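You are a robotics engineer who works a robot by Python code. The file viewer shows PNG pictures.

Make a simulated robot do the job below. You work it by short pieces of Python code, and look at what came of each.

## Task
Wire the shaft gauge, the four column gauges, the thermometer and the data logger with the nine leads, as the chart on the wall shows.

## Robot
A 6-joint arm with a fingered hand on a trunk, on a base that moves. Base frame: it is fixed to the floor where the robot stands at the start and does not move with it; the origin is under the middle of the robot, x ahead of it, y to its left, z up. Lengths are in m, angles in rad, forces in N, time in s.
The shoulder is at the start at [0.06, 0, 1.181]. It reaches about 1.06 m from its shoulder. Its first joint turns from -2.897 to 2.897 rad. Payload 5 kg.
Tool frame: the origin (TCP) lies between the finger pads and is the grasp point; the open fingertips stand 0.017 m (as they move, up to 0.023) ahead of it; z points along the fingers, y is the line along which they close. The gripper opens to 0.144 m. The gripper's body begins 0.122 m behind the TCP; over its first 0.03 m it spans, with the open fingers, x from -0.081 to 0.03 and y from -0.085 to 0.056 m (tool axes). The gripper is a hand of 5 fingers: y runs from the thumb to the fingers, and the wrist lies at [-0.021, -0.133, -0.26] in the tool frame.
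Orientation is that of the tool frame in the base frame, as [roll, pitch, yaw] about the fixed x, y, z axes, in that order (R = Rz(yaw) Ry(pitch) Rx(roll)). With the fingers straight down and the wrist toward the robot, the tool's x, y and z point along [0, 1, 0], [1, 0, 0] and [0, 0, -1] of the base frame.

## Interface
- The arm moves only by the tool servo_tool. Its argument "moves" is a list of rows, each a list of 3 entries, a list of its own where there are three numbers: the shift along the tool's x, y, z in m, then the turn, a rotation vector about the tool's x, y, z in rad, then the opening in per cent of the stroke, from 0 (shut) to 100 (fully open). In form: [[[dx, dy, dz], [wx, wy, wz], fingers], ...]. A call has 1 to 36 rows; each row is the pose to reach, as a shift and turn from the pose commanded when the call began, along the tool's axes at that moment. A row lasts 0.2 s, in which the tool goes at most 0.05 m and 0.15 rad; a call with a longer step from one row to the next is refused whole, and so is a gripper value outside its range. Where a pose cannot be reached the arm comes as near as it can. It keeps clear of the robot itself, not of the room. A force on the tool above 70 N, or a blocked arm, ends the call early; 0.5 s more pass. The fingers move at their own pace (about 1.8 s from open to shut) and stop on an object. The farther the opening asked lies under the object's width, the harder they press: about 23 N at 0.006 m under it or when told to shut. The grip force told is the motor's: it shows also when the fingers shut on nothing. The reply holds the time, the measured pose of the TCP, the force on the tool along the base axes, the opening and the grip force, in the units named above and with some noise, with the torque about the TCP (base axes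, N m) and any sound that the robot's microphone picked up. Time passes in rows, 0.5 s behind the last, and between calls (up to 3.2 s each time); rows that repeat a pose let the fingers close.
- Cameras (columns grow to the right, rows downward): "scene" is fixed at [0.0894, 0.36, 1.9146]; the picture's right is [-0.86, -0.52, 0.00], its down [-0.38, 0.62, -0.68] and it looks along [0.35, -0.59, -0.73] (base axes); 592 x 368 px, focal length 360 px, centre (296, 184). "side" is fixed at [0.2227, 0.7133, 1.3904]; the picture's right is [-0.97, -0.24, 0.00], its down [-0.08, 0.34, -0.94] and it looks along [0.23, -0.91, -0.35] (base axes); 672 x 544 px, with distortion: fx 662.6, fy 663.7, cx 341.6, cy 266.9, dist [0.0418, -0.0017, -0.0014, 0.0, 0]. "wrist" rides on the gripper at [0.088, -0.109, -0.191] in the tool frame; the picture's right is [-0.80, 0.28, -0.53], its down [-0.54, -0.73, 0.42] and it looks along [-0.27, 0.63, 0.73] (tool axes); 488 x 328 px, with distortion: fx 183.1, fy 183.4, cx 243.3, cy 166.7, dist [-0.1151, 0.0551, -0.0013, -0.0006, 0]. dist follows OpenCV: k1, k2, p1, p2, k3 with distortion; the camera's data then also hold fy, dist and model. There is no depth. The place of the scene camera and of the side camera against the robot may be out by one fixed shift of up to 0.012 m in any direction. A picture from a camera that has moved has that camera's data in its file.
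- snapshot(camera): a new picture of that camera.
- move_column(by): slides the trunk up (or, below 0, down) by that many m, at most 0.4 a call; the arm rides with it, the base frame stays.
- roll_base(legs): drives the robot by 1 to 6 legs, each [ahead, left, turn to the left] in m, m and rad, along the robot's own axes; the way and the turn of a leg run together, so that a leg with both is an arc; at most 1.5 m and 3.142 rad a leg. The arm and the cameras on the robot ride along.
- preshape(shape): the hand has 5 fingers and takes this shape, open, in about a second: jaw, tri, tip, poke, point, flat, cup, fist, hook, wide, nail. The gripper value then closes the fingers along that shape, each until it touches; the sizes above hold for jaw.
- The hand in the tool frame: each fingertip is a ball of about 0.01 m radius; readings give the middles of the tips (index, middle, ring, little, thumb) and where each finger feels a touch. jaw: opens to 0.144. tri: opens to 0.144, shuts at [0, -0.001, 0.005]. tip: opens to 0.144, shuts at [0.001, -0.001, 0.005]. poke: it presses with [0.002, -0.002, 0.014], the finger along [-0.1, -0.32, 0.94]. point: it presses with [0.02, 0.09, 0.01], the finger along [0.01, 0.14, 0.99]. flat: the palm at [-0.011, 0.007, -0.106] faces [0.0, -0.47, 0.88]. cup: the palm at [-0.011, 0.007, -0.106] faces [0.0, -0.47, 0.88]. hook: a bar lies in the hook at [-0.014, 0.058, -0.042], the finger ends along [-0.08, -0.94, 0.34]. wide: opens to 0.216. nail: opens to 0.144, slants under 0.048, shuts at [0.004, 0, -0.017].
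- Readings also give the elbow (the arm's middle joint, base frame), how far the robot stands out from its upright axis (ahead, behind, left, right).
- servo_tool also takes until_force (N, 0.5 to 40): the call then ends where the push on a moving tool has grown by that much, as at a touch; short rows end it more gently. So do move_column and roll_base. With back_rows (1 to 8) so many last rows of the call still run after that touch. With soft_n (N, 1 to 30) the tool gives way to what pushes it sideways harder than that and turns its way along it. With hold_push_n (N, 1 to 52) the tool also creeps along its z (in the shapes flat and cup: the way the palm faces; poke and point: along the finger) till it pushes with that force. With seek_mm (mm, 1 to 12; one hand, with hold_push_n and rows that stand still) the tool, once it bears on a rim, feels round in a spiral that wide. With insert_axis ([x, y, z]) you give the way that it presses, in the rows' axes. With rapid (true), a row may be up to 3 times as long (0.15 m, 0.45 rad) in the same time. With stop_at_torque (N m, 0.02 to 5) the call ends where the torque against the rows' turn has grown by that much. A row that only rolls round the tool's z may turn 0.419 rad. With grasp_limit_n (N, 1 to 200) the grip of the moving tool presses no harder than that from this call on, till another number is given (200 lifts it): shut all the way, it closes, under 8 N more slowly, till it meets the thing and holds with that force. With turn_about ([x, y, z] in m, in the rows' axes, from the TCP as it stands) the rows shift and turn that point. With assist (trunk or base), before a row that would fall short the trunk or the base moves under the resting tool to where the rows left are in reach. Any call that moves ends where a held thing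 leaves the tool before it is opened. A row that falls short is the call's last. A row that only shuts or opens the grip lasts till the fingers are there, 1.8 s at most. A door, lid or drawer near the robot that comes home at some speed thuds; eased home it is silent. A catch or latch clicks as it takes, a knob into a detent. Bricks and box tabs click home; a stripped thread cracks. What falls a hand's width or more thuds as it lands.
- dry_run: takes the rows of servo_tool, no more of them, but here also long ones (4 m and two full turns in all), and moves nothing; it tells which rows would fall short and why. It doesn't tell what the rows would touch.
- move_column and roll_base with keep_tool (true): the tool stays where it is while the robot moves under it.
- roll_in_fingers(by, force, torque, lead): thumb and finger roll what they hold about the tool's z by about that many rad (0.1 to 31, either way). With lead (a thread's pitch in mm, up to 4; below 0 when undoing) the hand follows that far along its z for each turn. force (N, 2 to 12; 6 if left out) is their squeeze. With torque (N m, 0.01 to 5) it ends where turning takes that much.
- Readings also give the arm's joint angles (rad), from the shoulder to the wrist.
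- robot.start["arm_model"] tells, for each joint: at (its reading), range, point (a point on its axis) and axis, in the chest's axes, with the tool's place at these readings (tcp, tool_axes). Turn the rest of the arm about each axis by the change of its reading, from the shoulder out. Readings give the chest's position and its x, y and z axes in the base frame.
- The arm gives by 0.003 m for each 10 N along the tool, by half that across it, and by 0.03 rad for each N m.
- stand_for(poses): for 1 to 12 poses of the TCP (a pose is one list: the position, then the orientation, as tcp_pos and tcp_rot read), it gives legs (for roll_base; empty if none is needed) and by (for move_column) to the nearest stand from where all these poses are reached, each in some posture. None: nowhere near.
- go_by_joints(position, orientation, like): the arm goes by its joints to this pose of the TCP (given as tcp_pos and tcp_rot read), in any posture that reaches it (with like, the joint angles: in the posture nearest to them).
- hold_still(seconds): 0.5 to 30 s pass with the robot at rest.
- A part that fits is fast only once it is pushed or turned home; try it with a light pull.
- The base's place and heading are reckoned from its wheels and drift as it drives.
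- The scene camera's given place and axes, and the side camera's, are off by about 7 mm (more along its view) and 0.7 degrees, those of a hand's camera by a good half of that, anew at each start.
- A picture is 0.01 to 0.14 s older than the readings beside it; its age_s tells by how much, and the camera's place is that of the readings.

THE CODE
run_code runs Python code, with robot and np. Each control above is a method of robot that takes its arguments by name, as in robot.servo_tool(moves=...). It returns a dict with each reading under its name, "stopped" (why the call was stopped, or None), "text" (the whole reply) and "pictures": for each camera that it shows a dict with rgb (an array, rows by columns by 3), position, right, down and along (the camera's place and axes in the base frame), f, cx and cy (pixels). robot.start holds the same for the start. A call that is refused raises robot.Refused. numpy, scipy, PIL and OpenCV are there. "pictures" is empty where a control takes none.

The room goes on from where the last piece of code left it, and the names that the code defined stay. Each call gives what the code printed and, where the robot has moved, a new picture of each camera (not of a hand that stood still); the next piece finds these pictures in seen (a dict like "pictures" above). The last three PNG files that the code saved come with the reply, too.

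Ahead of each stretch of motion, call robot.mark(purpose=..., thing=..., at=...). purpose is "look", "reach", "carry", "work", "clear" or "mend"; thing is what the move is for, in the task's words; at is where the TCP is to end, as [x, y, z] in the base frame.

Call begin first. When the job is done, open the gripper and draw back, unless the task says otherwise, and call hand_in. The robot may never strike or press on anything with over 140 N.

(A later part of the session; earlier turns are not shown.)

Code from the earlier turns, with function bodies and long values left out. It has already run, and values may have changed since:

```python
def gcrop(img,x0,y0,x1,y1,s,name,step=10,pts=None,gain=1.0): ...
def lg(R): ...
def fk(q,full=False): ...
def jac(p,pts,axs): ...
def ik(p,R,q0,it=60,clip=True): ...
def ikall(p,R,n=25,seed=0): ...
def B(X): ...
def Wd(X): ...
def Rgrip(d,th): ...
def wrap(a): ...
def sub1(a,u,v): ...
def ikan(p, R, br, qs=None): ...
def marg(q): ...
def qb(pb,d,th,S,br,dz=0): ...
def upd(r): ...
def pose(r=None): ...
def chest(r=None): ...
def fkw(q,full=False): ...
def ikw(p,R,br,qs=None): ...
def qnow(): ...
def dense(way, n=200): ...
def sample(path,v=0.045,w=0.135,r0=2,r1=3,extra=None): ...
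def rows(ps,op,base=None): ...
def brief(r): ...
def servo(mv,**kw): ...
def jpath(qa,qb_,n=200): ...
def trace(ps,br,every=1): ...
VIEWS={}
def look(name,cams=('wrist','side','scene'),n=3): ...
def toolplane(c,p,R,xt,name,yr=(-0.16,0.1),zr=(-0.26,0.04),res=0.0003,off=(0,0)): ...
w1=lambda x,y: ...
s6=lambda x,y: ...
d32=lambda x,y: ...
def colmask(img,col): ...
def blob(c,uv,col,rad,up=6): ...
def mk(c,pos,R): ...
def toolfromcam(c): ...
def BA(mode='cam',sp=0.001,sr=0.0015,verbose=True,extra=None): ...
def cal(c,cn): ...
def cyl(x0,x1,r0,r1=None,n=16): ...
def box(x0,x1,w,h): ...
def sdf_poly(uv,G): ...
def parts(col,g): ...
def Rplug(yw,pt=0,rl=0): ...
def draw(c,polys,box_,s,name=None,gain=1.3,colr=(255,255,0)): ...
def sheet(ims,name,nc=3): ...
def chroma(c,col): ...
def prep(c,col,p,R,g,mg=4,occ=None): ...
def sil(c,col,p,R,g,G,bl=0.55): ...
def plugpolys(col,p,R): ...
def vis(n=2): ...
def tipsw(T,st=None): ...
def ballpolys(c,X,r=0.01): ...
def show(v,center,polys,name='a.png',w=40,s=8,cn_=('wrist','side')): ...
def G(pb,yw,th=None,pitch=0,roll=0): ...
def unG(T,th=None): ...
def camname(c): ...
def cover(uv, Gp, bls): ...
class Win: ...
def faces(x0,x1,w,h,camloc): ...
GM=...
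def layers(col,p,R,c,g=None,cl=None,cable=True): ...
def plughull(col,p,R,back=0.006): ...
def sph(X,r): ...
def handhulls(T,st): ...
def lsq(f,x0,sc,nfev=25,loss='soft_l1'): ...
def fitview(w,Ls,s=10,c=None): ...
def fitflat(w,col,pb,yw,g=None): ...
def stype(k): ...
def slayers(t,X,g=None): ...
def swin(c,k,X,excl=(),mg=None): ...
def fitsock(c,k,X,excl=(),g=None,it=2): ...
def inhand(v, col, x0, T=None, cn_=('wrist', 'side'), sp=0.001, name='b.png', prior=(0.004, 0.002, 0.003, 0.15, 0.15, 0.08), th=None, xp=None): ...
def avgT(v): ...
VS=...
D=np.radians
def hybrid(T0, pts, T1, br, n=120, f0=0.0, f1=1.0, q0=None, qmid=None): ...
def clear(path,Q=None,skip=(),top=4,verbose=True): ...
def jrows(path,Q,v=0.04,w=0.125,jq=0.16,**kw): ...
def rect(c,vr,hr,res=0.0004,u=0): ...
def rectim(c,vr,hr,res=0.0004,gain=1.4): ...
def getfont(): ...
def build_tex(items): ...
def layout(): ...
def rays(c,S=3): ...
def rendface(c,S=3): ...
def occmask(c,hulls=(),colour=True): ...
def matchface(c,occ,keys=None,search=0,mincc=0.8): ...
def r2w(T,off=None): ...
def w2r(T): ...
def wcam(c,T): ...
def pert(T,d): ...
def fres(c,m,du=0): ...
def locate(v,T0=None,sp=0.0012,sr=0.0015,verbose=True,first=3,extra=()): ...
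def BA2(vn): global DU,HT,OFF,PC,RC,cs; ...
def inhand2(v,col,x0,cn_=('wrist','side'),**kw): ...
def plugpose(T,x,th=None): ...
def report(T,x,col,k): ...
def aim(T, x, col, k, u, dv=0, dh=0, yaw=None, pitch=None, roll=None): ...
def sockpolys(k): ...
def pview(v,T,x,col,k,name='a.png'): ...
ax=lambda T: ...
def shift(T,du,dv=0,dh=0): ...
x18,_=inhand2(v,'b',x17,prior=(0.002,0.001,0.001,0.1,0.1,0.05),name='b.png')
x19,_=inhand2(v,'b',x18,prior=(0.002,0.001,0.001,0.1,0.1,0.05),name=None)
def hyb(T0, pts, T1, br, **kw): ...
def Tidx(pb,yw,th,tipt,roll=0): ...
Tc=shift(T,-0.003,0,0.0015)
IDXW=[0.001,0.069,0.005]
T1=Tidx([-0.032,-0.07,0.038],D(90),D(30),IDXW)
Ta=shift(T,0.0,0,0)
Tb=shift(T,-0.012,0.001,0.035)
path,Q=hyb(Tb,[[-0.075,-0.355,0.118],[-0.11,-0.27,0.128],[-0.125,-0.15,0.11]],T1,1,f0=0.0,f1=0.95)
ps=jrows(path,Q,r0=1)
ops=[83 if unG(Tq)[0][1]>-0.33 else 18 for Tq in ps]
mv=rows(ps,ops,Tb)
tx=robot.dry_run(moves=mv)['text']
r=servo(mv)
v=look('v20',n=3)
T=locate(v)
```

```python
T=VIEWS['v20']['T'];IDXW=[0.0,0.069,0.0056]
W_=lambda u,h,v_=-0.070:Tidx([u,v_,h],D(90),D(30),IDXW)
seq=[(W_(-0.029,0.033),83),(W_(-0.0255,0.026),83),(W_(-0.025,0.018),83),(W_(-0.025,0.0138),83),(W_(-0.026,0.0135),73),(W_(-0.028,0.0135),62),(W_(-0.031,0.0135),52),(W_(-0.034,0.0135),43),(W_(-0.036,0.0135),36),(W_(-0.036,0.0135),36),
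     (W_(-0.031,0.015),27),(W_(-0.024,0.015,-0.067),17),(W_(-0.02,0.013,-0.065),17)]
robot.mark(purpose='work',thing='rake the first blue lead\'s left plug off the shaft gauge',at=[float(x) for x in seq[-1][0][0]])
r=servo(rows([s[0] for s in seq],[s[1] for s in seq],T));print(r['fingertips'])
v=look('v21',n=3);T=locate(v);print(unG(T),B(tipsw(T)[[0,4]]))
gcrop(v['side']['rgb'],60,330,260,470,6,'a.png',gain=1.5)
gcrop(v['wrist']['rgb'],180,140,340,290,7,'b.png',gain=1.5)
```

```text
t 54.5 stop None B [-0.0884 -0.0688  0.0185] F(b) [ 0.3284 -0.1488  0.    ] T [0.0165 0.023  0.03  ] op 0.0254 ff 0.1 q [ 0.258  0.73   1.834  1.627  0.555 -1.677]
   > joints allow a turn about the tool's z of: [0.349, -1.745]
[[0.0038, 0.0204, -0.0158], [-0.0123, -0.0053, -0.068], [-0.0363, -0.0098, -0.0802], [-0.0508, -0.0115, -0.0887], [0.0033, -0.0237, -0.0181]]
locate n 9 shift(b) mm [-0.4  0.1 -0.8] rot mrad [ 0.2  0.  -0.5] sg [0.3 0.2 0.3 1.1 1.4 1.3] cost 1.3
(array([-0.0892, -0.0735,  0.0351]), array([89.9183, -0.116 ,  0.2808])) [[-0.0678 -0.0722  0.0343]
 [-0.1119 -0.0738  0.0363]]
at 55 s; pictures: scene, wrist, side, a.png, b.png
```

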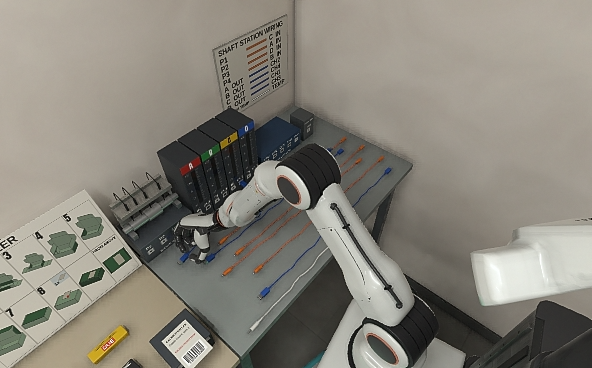

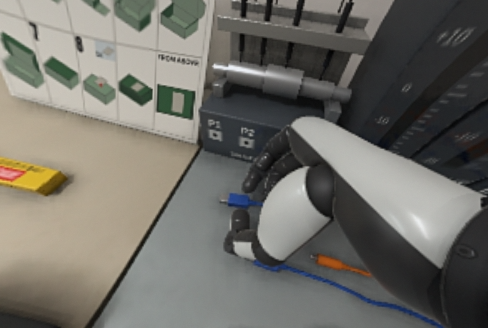

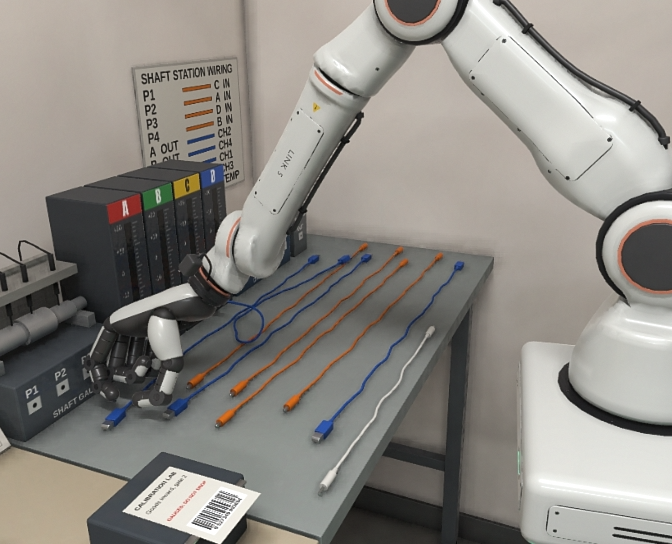

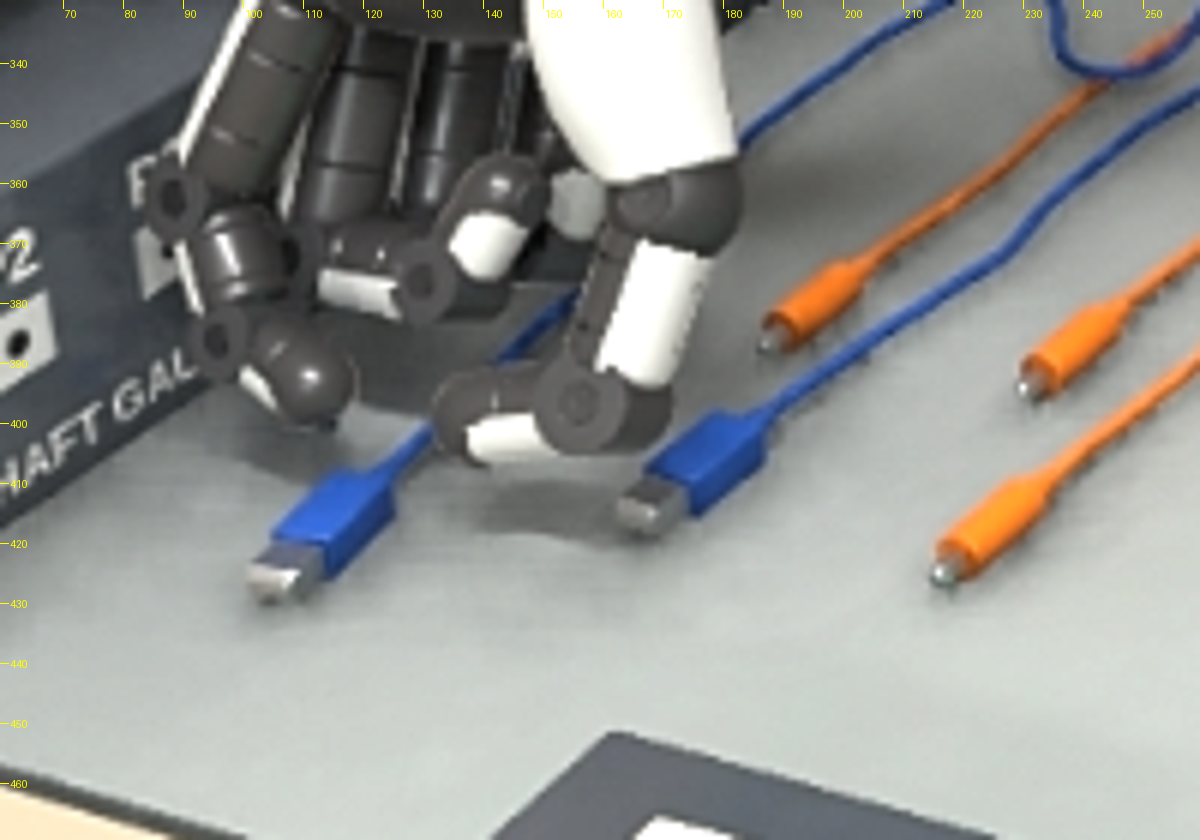

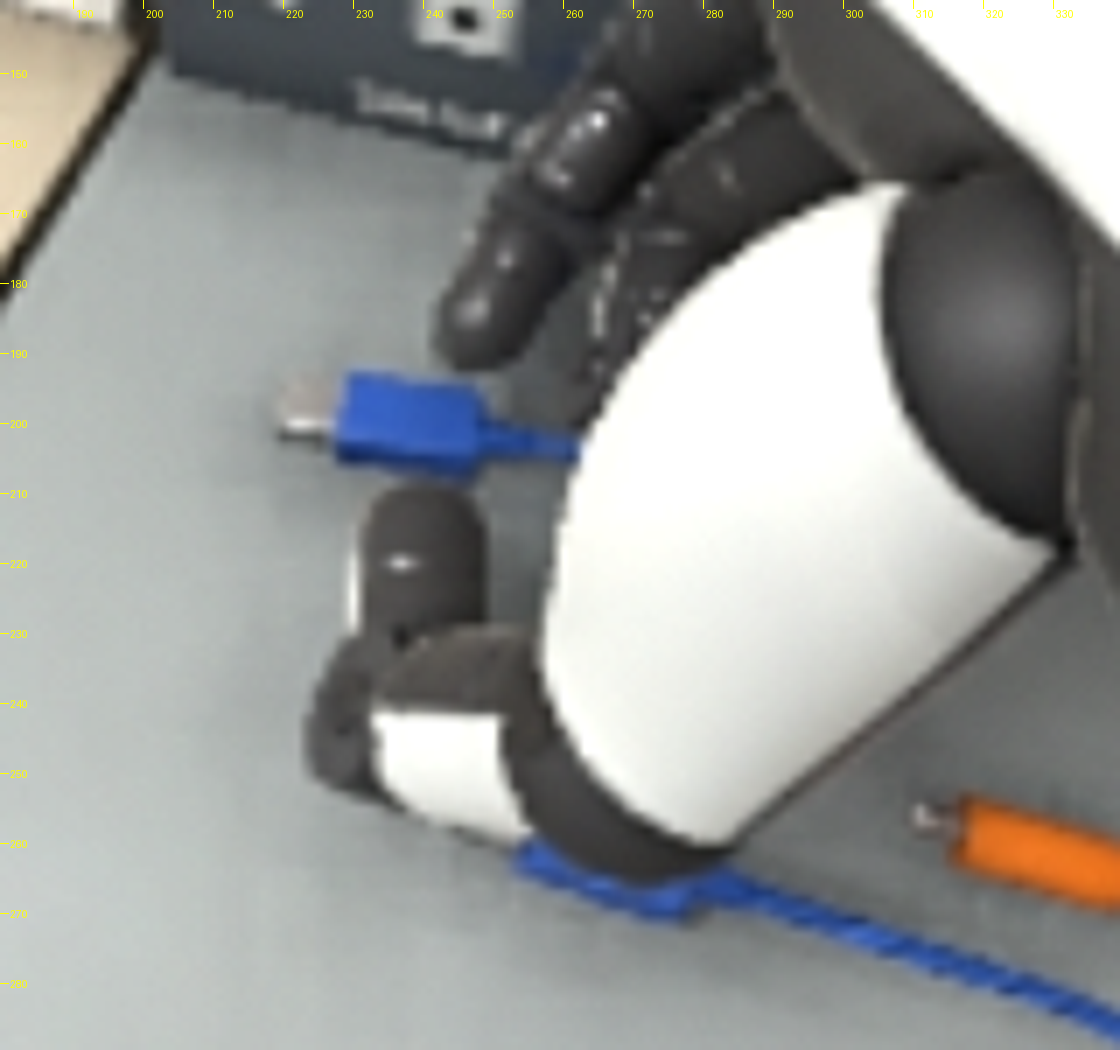

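```python
HT=-0.001
def findplug(v,col,pb,yw,cn_=('wrist','side'),search=0.008,name=None,h=None,free=False,dyaw=(-0.12,0,0.12)):
    T=v['T'];h=HT+GM[col][2]/2 if h is None else h;x=np.array([pb[0],pb[1],yw,h,0,0.])
    CC={cn:(wcam(v['wrist'],T) if cn=='wrist' else cal(v[cn],cn)) for cn in cn_};hh=handhulls(T,v['st'])
    pl=lambda x:(Wd([x[0],x[1],x[3]]),Rplug(x[2],x[4],x[5]))
    def wins(x,mg):
        p,R=pl(x);return [(w,(w.c['position']-p)@R) for w in [Win(c,plughull(col,p,R),mg,hh,1.0) for c in CC.values()] if w.ok.sum()>40]
    cost=lambda ws,x:np.concatenate([w.res(layers(col,*pl(x),w.c,cl=cl)) for w,cl in ws])
    if search:
        ws=wins(x,8)[:1];g=np.arange(-search,search+1e-6,0.004)
        x=min([x+[a,b,c_,0,0,0] for a in g for b in g for c_ in dyaw],key=lambda x:np.abs(cost(ws,x)).sum())
    for it in range(2):
        ws=wins(x,3.5)
        if free: x,sg,c_=lsq(lambda y:np.r_[cost(ws,y),3*(y[3]-h)/0.004,3*y[4]/0.15,3*y[5]/0.3],x,[0.001,0.001,0.03,0.001,0.03,0.03])
        else: y,sg,c_=lsq(lambda y:cost(ws,np.r_[y,x[3:]]),x[:3],[0.001,0.001,0.03]);x[:3]=y
    if name: sheet([fitview(w,layers(col,*pl(x),w.c,cl=cl),8) for w,cl in ws],name,1)
    print('plug front',x[[0,1,3]],'yaw,pitch,roll',np.degrees(x[[2,4,5]]).round(1),'cost',round(c_),'n',[int(w.ok.sum()) for w,_ in ws])
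    return x
def gpoint(x,back,side=0): return np.array([x[0]-back*np.cos(x[2])+side*np.sin(x[2]),x[1]-back*np.sin(x[2])-side*np.cos(x[2])])
def descend(T,g,yw,op,th=None,roll=0,f=3,hmin=0.006):
    ub,_=unG(T,th);h0=ub[2];T1=G([*g,min(h0,0.03)-0.004],yw,th,roll=roll)
    ps=sample(dense([T,T1]),v=0.005,w=0.05,r0=0,r1=0);h=min(h0,0.03)-0.004
    while h>hmin: h-=0.004 if h>0.021 else 0.0025;ps.append(G([*g,h],yw,th,roll=roll))
    return servo(rows(ps,op,T),until_force=f)
x=findplug(VIEWS['v21'],'b',(-0.086,-0.05),D(97),name='a.png')
g=gpoint(x,0.019);yw=x[2]-D(2)
robot.mark(purpose='reach',thing='left plug of the first blue lead',at=[float(a) for a in G([*g,0.012],yw)[0]])
r=descend(VIEWS['v21']['T'],g,yw,16);print(r['fingertips'])
v=look('v22',n=2);T=locate(v);print(unG(T),g,B(tipsw(T)[[0,4]]))
```

```text
plug front [-0.0782 -0.0494  0.0042] yaw,pitch,roll [100.   0.   0.] cost 908 n [673, 637]
t 56.0 stop stopped in row 5: the force on the tool changed by as much as was asked; the commanded pose now lies on the row's line, as far along as the tool got B [-0.0773 -0.0649  0.0099] F(b) [-0.6892  0.4949  0.5   ] T [-0.0331 -0.1068  0.06  ] op 0.0228 ff 0.1 q [ 0.272  0.798  1.73   1.438  0.635 -1.623]
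   > touch: [[0.0025, 0.0758, -0.0541], -, -, -, -]
   > joints allow a turn about the tool's z of: [0.349, -1.745]
   > stopped in row 5: the force on the tool changed by as much as was asked; the commanded pose now lies on the row's line, as far along as the tool got
[[0.0026, 0.0217, -0.0163], [-0.0126, -0.0068, -0.0673], [-0.0361, -0.0099, -0.0793], [-0.0527, -0.0115, -0.0878], [0.0032, -0.0233, -0.018]]
locate n 5 shift(b) mm [ 0.1  0.1 -0.7] rot mrad [ 0.   0.  -0.2] sg [0.4 0.3 0.3 1.2 1.4 1.4] cost 1.1
(array([-0.078 , -0.0697,  0.0271]), array([96.1834,  0.1009, -0.1066])) [-0.0749 -0.0681] [[-0.0554 -0.0672  0.0264]
 [-0.1001 -0.0724  0.0281]]
at 56 s; pictures: scene, wrist, side, a.png
```

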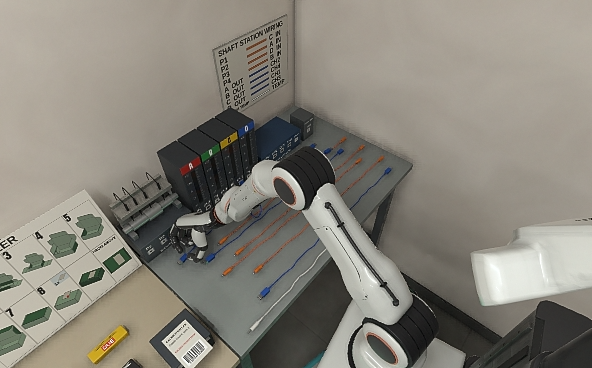

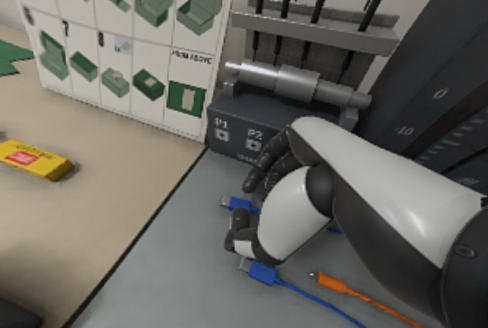

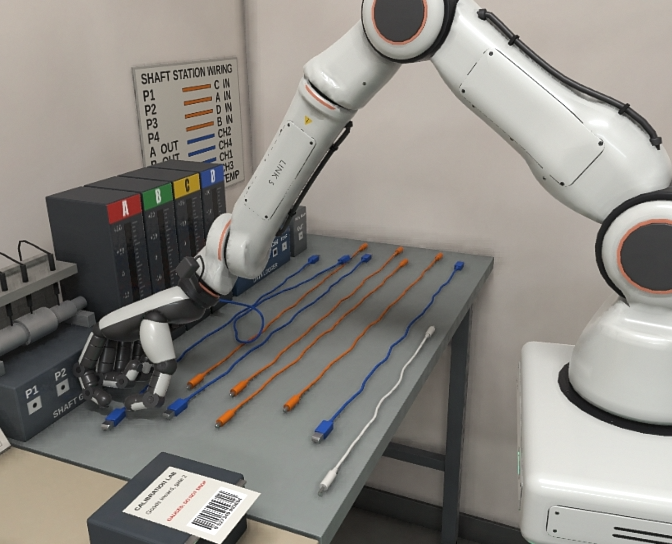

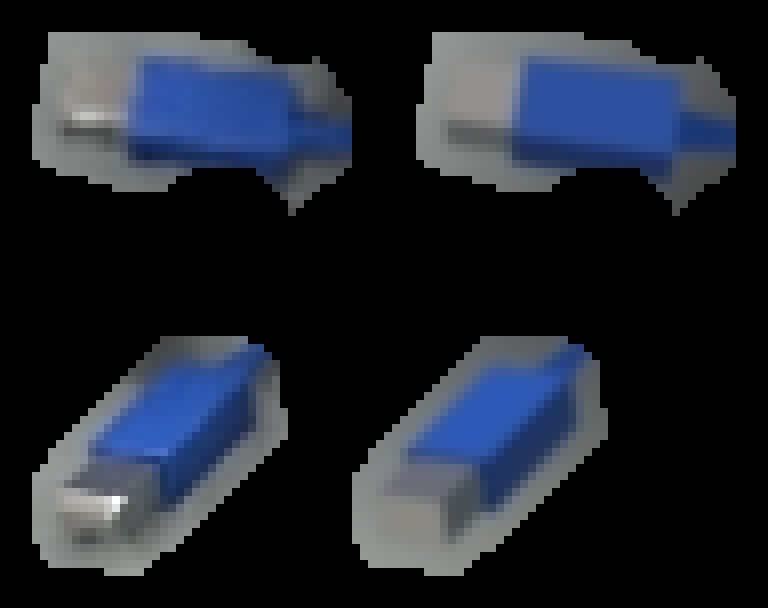

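```python
T=VIEWS['v22']['T']
ps=[G([u,-0.068,h],D(97)) for u,h in [(-0.0805,0.024),(-0.0808,0.020),(-0.081,0.017),(-0.082,0.015),(-0.084,0.0135),(-0.085,0.012),(-0.085,0.0105),(-0.085,0.009),(-0.085,0.0075),(-0.085,0.006)]]
r=servo(rows(ps,16,T),until_force=3);print(r['fingertips'])
v=look('v23',n=2);T=locate(v);print(unG(T),B(tipsw(T)[[0,4]]))
x=findplug(v,'b',(-0.084,-0.05),D(101),search=0.004);print(gpoint(x,0.019))
gcrop(v['side']['rgb'],70,360,200,460,8,'a.png',gain=1.5)
```

```text
t 58.4 stop stopped in row 10: the force on the tool changed by as much as was asked; the commanded pose now lies on the row's line, as far along as the tool got B [-0.0847 -0.0639 -0.0067] F(b) [-0.3608  0.3462  0.4   ] T [-0.0247 -0.0345 -0.01  ] op 0.023 ff 0.1 q [ 0.272  0.822  1.74   1.484  0.642 -1.689]
   > touch: [[-0.0027, 0.0156, -0.008], -, -, -, -]
   > joints allow a turn about the tool's z of: [0.349, -1.745]
   > stopped in row 10: the force on the tool changed by as much as was asked; the commanded pose now lies on the row's line, as far along as the tool got
[[0.0026, 0.0217, -0.0163], [-0.0126, -0.0068, -0.0673], [-0.0361, -0.0099, -0.0793], [-0.0527, -0.0115, -0.0878], [0.0032, -0.0233, -0.018]]
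locate n 4 shift(b) mm [-0.9  0.8  0.1] rot mrad [ 0.4 -0.2 -0.3] sg [0.4 0.2 0.3 1.3 1.5 1.5] cost 0.8
(array([-0.0852, -0.068 ,  0.0107]), array([96.7052,  0.055 , -0.0839])) [[-0.0626 -0.0653  0.01  ]
 [-0.1073 -0.0709  0.0117]]
plug front [-0.0835 -0.0505  0.0042] yaw,pitch,roll [102.6   0.    0. ] cost 945 n [789, 535]
[-0.0794 -0.069 ]
at 58 s; pictures: scene, wrist, side, a.png
```

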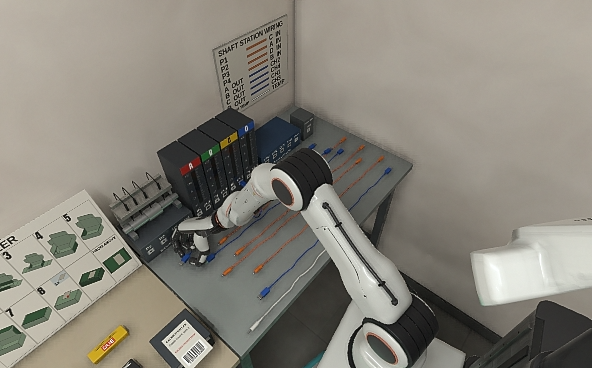

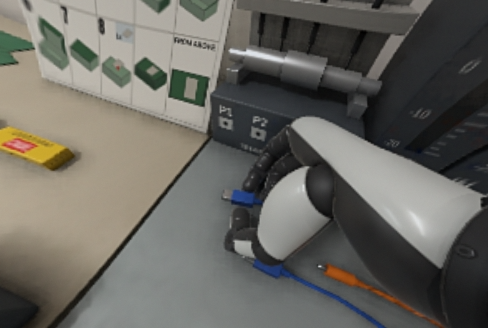

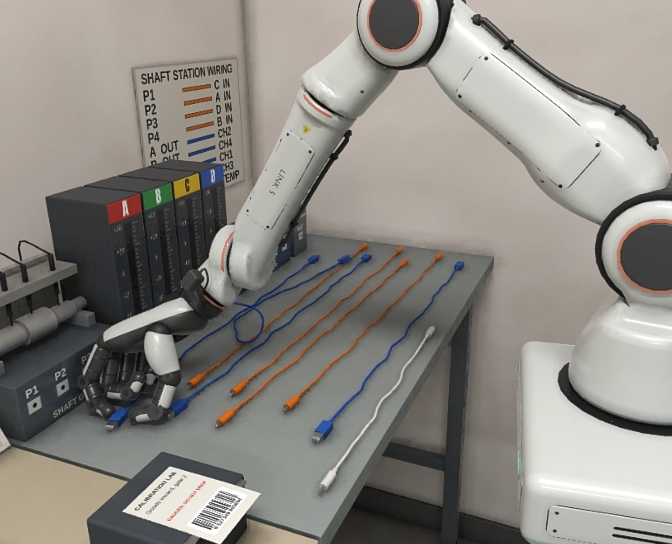

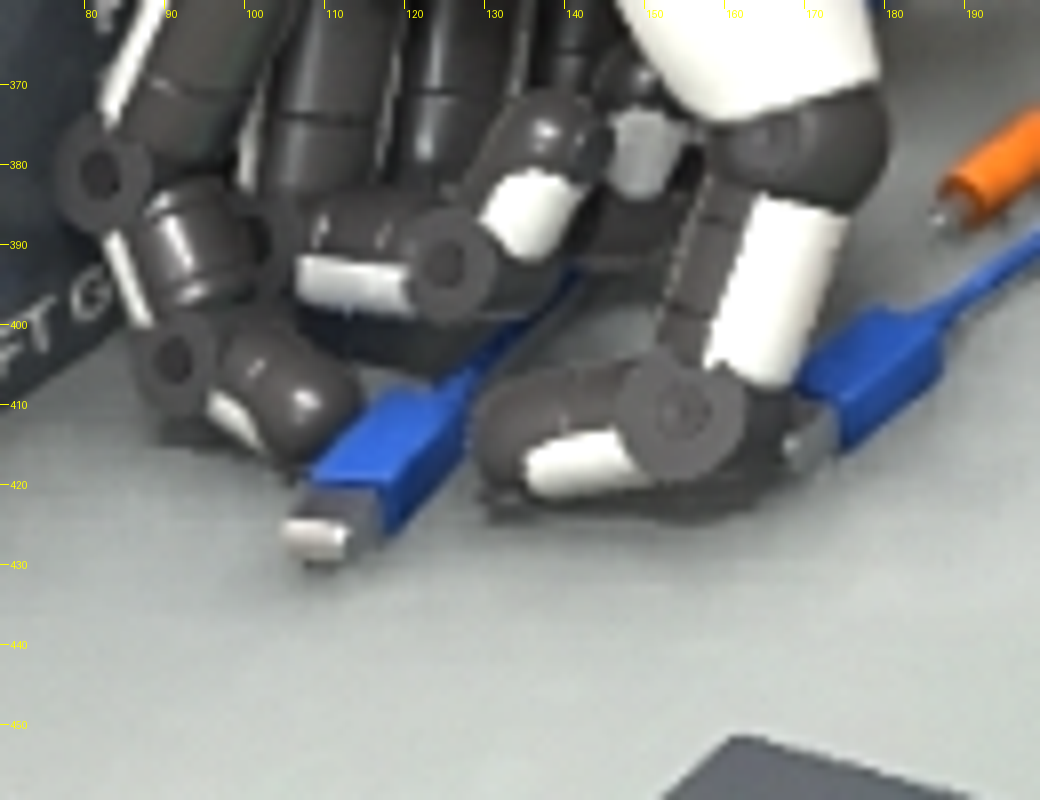

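```python
def down(T): return [float(a) for a in T[1].T@np.array([0,0,-1.])]
def grasp(T,T1=None,op=16,f=6,push=3):
    ps=[T1,T1,T1,T1] if T1 is not None else [T]*3;ops=[op,0,0,0] if T1 is not None else [0]*3
    r=servo(rows(ps,ops,T),grasp_limit_n=f,hold_push_n=push,insert_axis=down(T));print(r['fingertips'][0],r['fingertips'][4]);return r
def lift(f=20,hs=(0.002,0.006,0.013,0.022,0.032,0.04,0.045),out=(0,0)):
    T=r2w(pose());ps=[shift(T,out[0]*(h/hs[-1])**2,out[1]*(h/hs[-1])**2,h) for h in hs]
    r=servo(rows(ps,0,T),grasp_limit_n=f);print(r['fingertips'][0],r['fingertips'][4]);return r
T=VIEWS['v23']['T']
r=grasp(T,G([-0.0835,-0.068,0.0107],D(101.5)))
assert r['fingertips'][0][1]-r['fingertips'][4][1]>0.029
robot.mark(purpose='carry',thing='first blue lead, left plug to D OUT',at=[float(x) for x in G([-0.02,VS['DO'],0.05],0)[0]])
r=lift(out=(-0.015,0))
v=look('v24',n=3);T=locate(v);print(unG(T))
x24,_=inhand2(v,'b',[0.018,0.001,-0.0057,0.05,0,0],name='b.png')
gcrop(v['side']['rgb'],70,330,200,450,8,'a.png',gain=1.5)
```

```text
t 60.4 stop None B [-0.0833 -0.065  -0.0066] F(b) [-1.1032 -0.6877  3.5   ] T [-0.0149 -0.0328  0.01  ] op 0.0128 ff 5.7 q [ 0.283  0.853  1.672  1.319  0.696 -1.627]
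   > mean force: [-0.22, -0.69, 2.48]
   > touch: [[0.0007, 0.0111, -0.0129], -, -, -, [0.0009, -0.0136, -0.0132]]
   > joints allow a turn about the tool's z of: [0.349, -1.571]
[0.0042, 0.015, -0.0166] [0.0031, -0.0195, -0.0187]
t 62.2 stop None B [-0.0995 -0.0638  0.036 ] F(b) [0.3785 0.1634 0.    ] T [ 0.0016 -0.0099  0.04  ] op 0.0105 ff 9.3 q [ 0.286  0.731  1.758  1.264  0.703 -1.566]
   > touch: [[0.0037, 0.0063, -0.0166], -, -, -, [0.0043, -0.0086, -0.018]]
   > joints allow a turn about the tool's z of: [0.349, -1.571]
[0.0039, 0.0136, -0.0158] [0.0027, -0.0186, -0.0178]
locate n 4 shift(b) mm [ 0.4  0.3 -0.3] rot mrad [ 0.1  0.1 -0. ] sg [0.3 0.3 0.3 1.2 1.4 1.4] cost 0.1
(array([-0.0987, -0.0691,  0.053 ]), array([101.5516,  -0.2947,   0.3802]))
in hand [ 0.0181  0.0013 -0.0043] [ 4.   2.1 -1.9] shift [ 0.0001 -0.      0.0002] sg [0.0001 0.0001 0.0002] [0.2 0.3 0.7] cost 1181
at 62 s; pictures: scene, wrist, side, b.png, a.png
```

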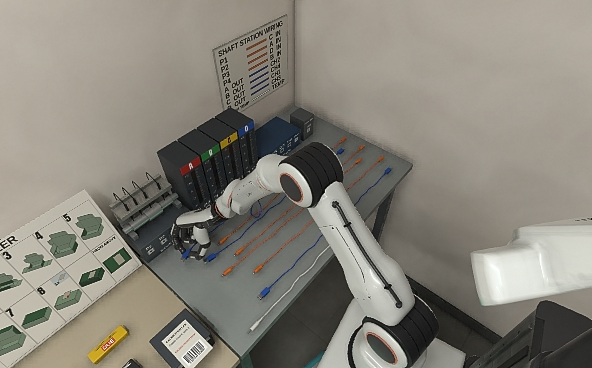

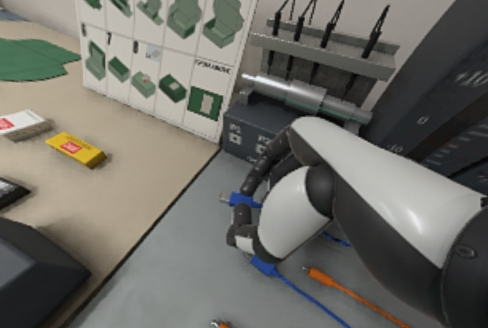

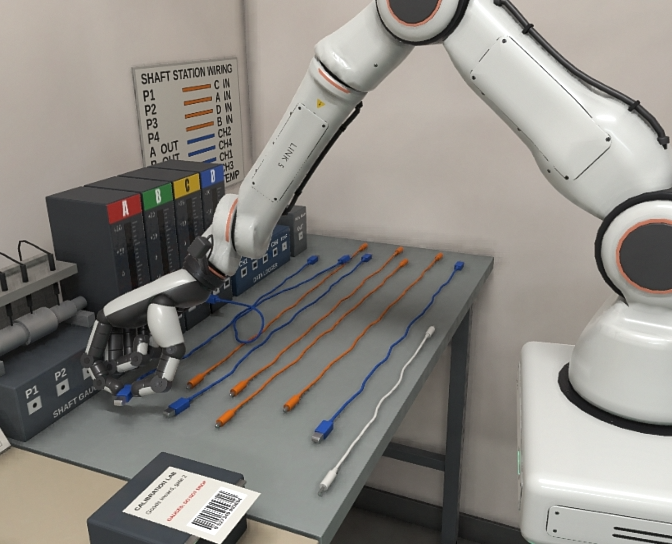

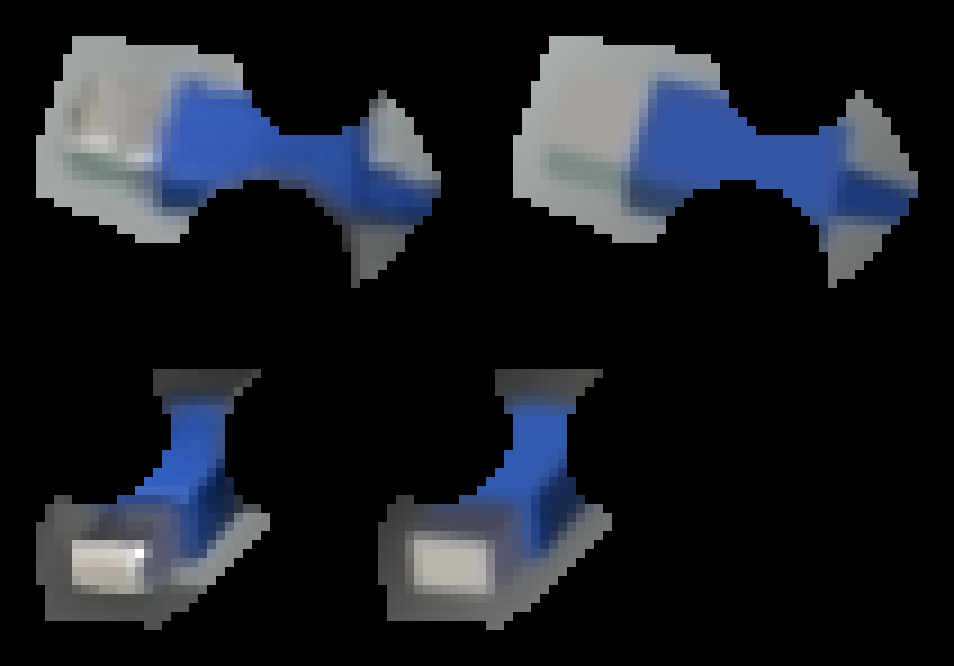

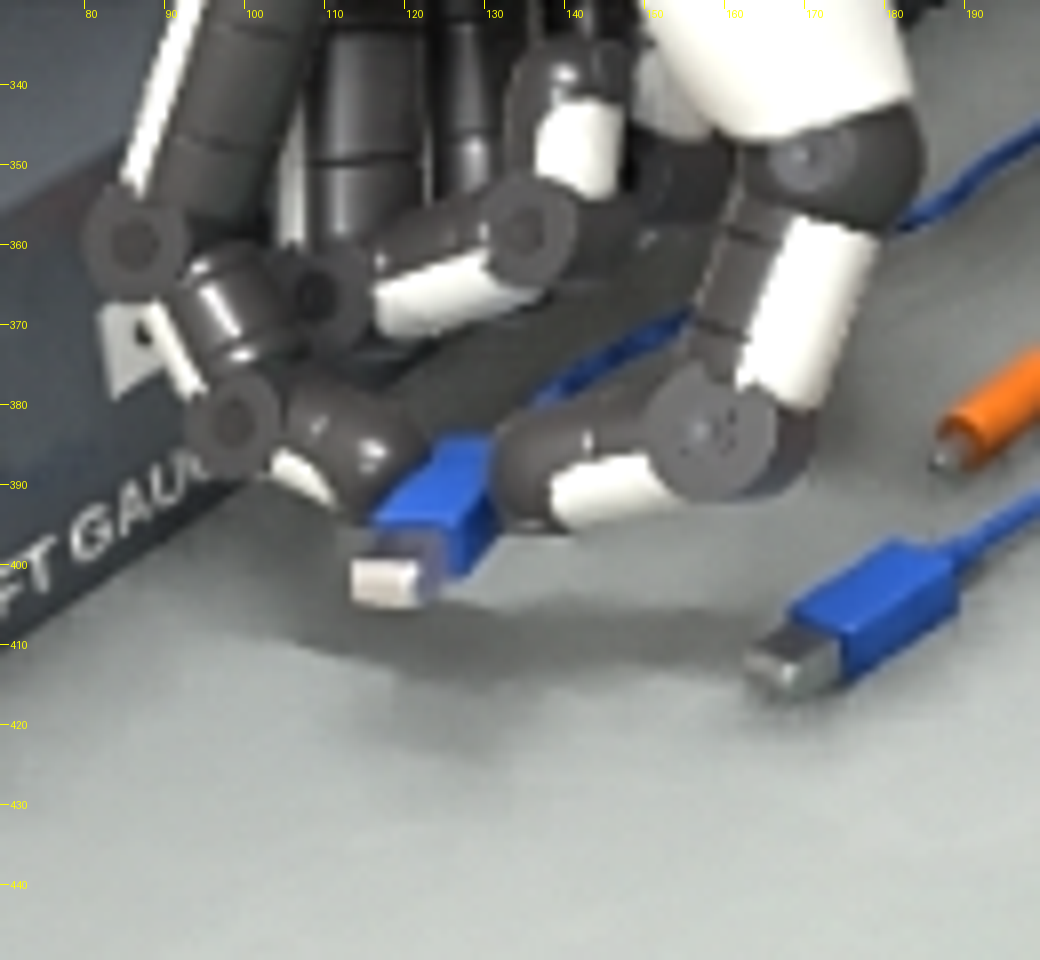

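```python
def go(ps,op,T,**kw):
    mv=rows(ps,op,T);tx=robot.dry_run(moves=mv)['text'];assert tx.startswith('every'),tx
    return servo(mv,**kw)
NV=[24]
def nlook(n=3,T0=None,**kw):
    NV[0]+=1;v=look('v%d'%NV[0],n=n);T=locate(v,T0,**kw);return v,T
T=VIEWS['v24']['T']
T1=aim(T,x24,'b','DO',-0.016,yaw=0.5,pitch=2,roll=-1);print(unG(T1))
path,Q=hyb(T,[[-0.112,-0.12,0.125],[-0.115,-0.28,0.16],[-0.095,-0.44,0.11]],T1,-1,f0=0.03,f1=0.95)
clear(path,Q);ps=jrows(path,Q,v=0.038,w=0.12)
r=go(ps,0,T)
v,T=nlook(4);print(unG(T))
xh,_=inhand2(v,'b',x24,prior=(0.001,0.001,0.0005,0.1,0.1,0.05),name='b.png');report(T,xh,'b','DO');pview(v,T,xh,'b','DO')
```

```text
(array([-0.0459, -0.4794,  0.0479]), array([-3.4232, -0.2016,  0.9096]))
clear [(('pip', 'gauge'), 0.02, 0), (('cam', 'cols'), 0.026, 119), (('ip', 'cols'), 0.034, 119), (('thumb', 'cols'), 0.034, 119)]
t 67.4 stop None B [-0.0394 -0.4812  0.0297] F(b) [0.0663 0.2136 0.2   ] T [-0.0197 -0.0032 -0.01  ] op 0.0101 ff 8.9 q [ 0.468  0.824  1.597  1.861 -0.574 -0.246]
   > touch: [[0.0051, 0.0069, -0.016], -, -, -, [0.0046, -0.009, -0.0172]]
   > joints allow a turn about the tool's z of: [0.698, -3.84]
locate n 20 shift(b) mm [-2.   0.1  0. ] rot mrad [-1.3  1.2 -1.7] sg [0.1 0.1 0.3 1.3 1.2 0.8] cost 10.9
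(array([-0.0447, -0.4791,  0.0462]), array([-3.2089, -0.2698,  1.2848]))
in hand [ 0.0185  0.0005 -0.0044] [-0.4  1.  -2. ] shift [-0. -0.  0.] sg [0.0001 0.0001 0.0002] [0.4 0.4 0.8] cost 475
tip-socket mm [-14.4  -1.3  -2. ] yaw,pitch,roll [-3.6  0.7 -0.7]
at 67 s; pictures: scene, wrist, side, b.png, a.png
```

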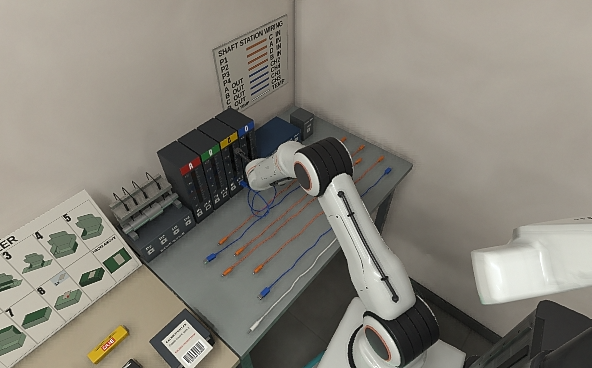

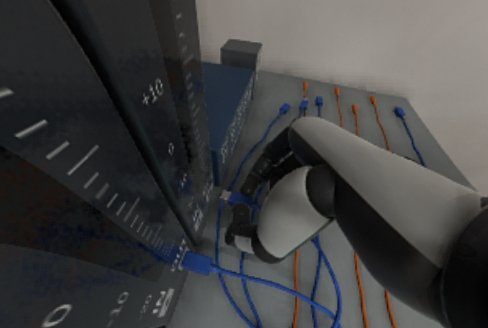

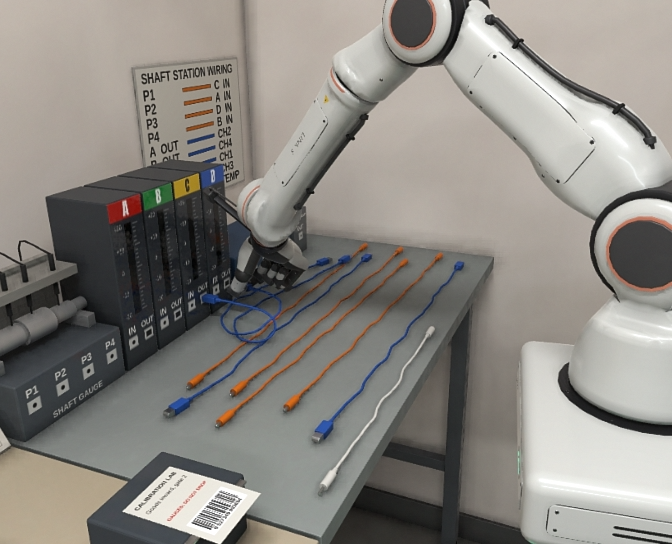

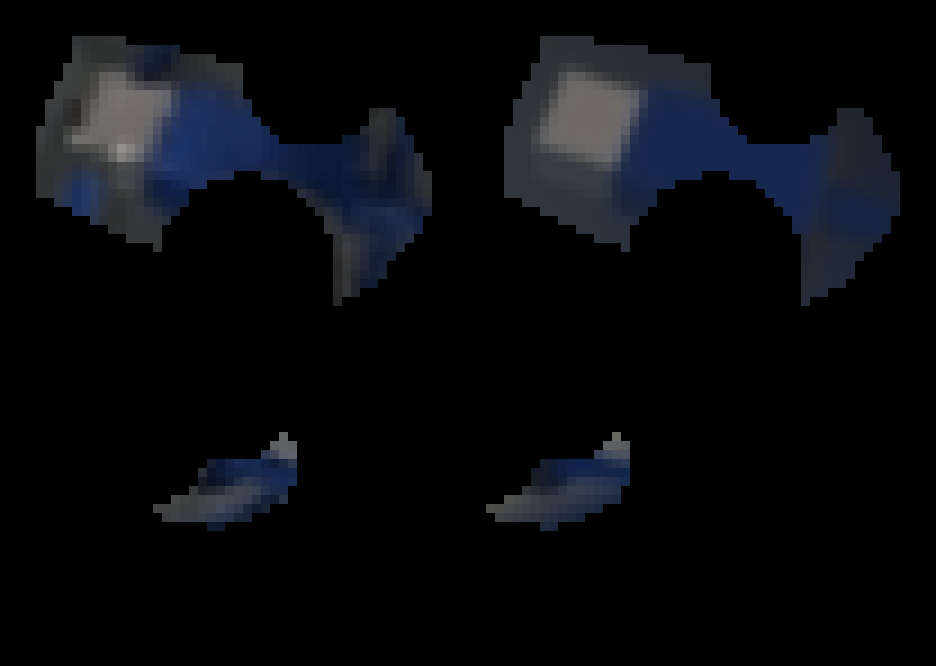

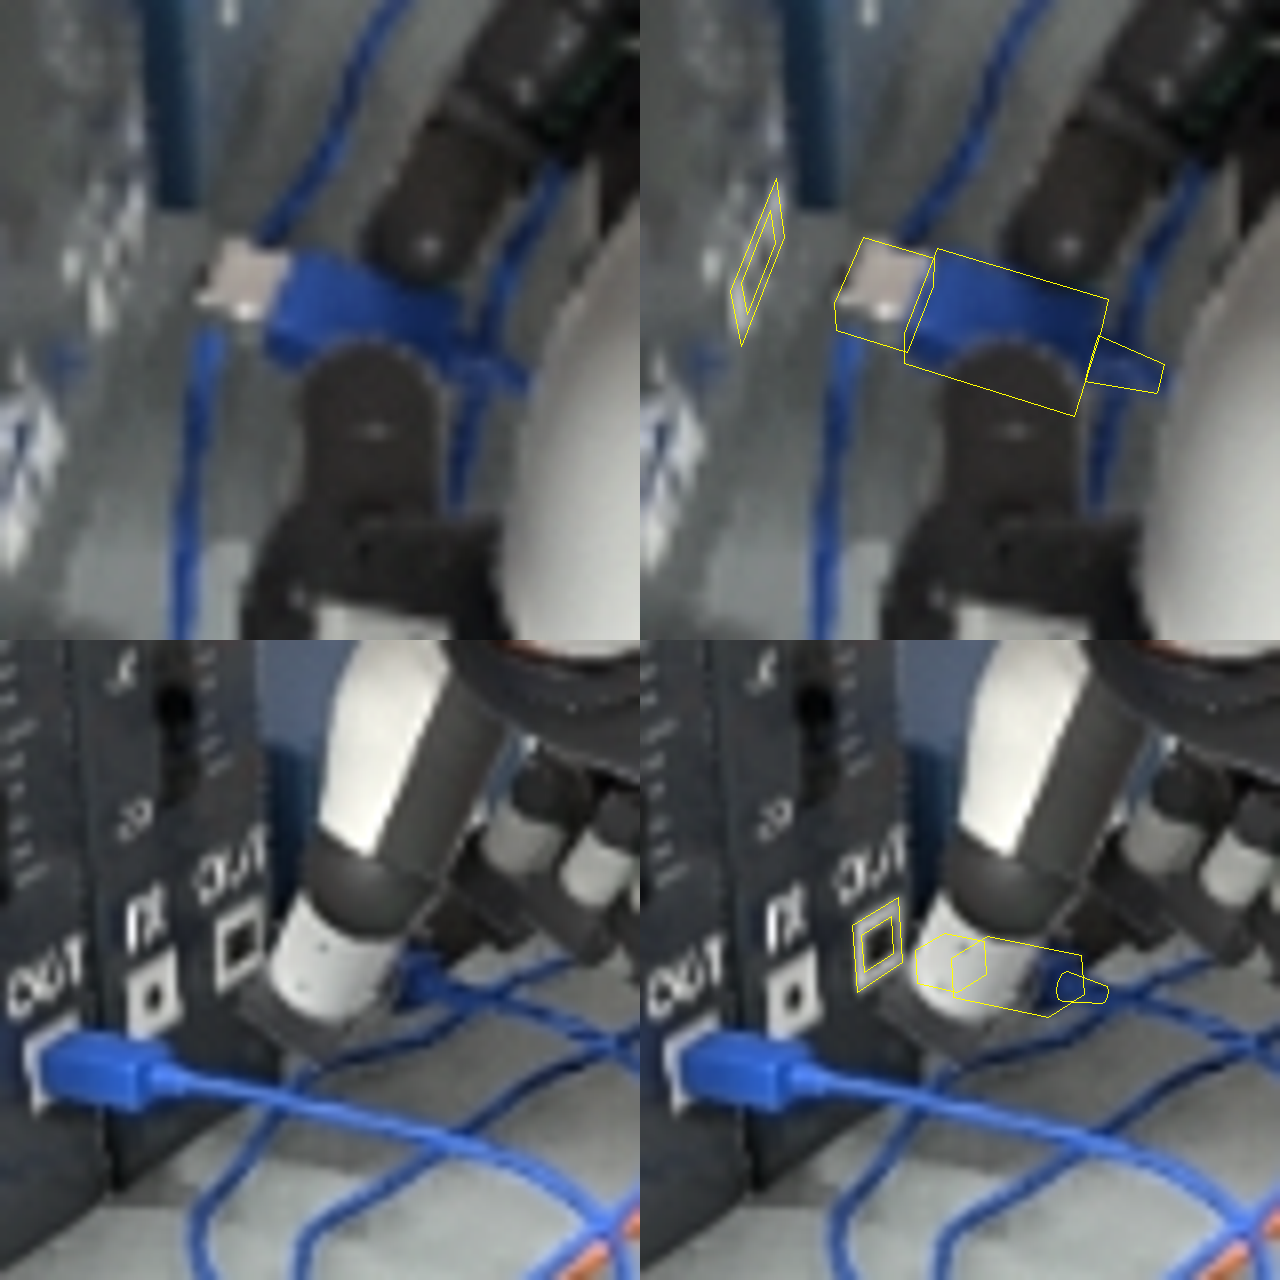

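```python
def enter(T,x,col,k,depth=0.0065,f=5,dv=0,dh=0,gl=22,**ang):
    tip=report(T,x,col,k);T1=aim(T,x,col,k,max(-0.005,min(tip[0]+0.004,-0.003)),dv,dh,**ang)
    ps=sample(dense([T,T1]),v=0.005,w=0.04,r0=0,r1=0);u=-0.005
    while u<depth-1e-6: u=min(u+0.003,depth);ps.append(aim(T,x,col,k,u,dv,dh,**ang))
    r=servo(rows(ps,0,T),until_force=f,grasp_limit_n=gl);return r,ps[-1]
robot.mark(purpose='work',thing='first blue lead, left plug into D OUT',at=[float(x) for x in aim(T,xh,'b','DO',0.012)[0]])
r,Te=enter(T,xh,'b','DO',yaw=-0.5,pitch=0.5,roll=0)
v,T=nlook(3);print(unG(T),unG(Te))
x2,_=inhand2(v,'b',xh,prior=(0.001,0.001,0.0005,0.1,0.1,0.05),name=None);report(T,x2,'b','DO');pview(v,T,x2,'b','DO')
```

```text
tip-socket mm [-14.4  -1.3  -2. ] yaw,pitch,roll [-3.6  0.7 -0.7]
t 69.2 stop stopped in row 6: the force on the tool changed by as much as was asked; the commanded pose now lies on the row's line, as far along as the tool got B [-0.0254 -0.4811  0.0314] F(b) [-0.9336  1.3669 -0.6   ] T [ 0.0115 -0.0082  0.03  ] op 0.011 ff 14.0 q [ 0.478  0.843  1.548  1.894 -0.527 -0.349]
   > touch: [[0.0032, 0.0064, -0.014], -, -, -, [0.0027, -0.0089, -0.0162]]
   > joints allow a turn about the tool's z of: [0.698, -0.175]
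   > stopped in row 6: the force on the tool changed by as much as was asked; the commanded pose now lies on the row's line, as far along as the tool got
locate n 10 shift(b) mm [-0.2 -1.   0.8] rot mrad [-1.3  1.5 -1.3] sg [0.2 0.2 0.4 1.4 1.5 1.1] cost 5.2
(array([-0.0291, -0.4801,  0.0485]), array([-0.5835, -0.2941,  1.9269])) (array([-0.0237, -0.4795,  0.0484]), array([-0.1108, -0.45  ,  1.9668]))
in hand [ 0.019   0.0012 -0.0044] [ 3.6  2.2 -2.6] shift [-0.  0. -0.] sg [0.0001 0.0002 0.0002] [0.6 0.8 1.2] cost 738
tip-socket mm [1.6 0.6 0.4] yaw,pitch,roll [ 2.9  2.  -0.7]
at 69 s; pictures: scene, wrist, side, a.png
```

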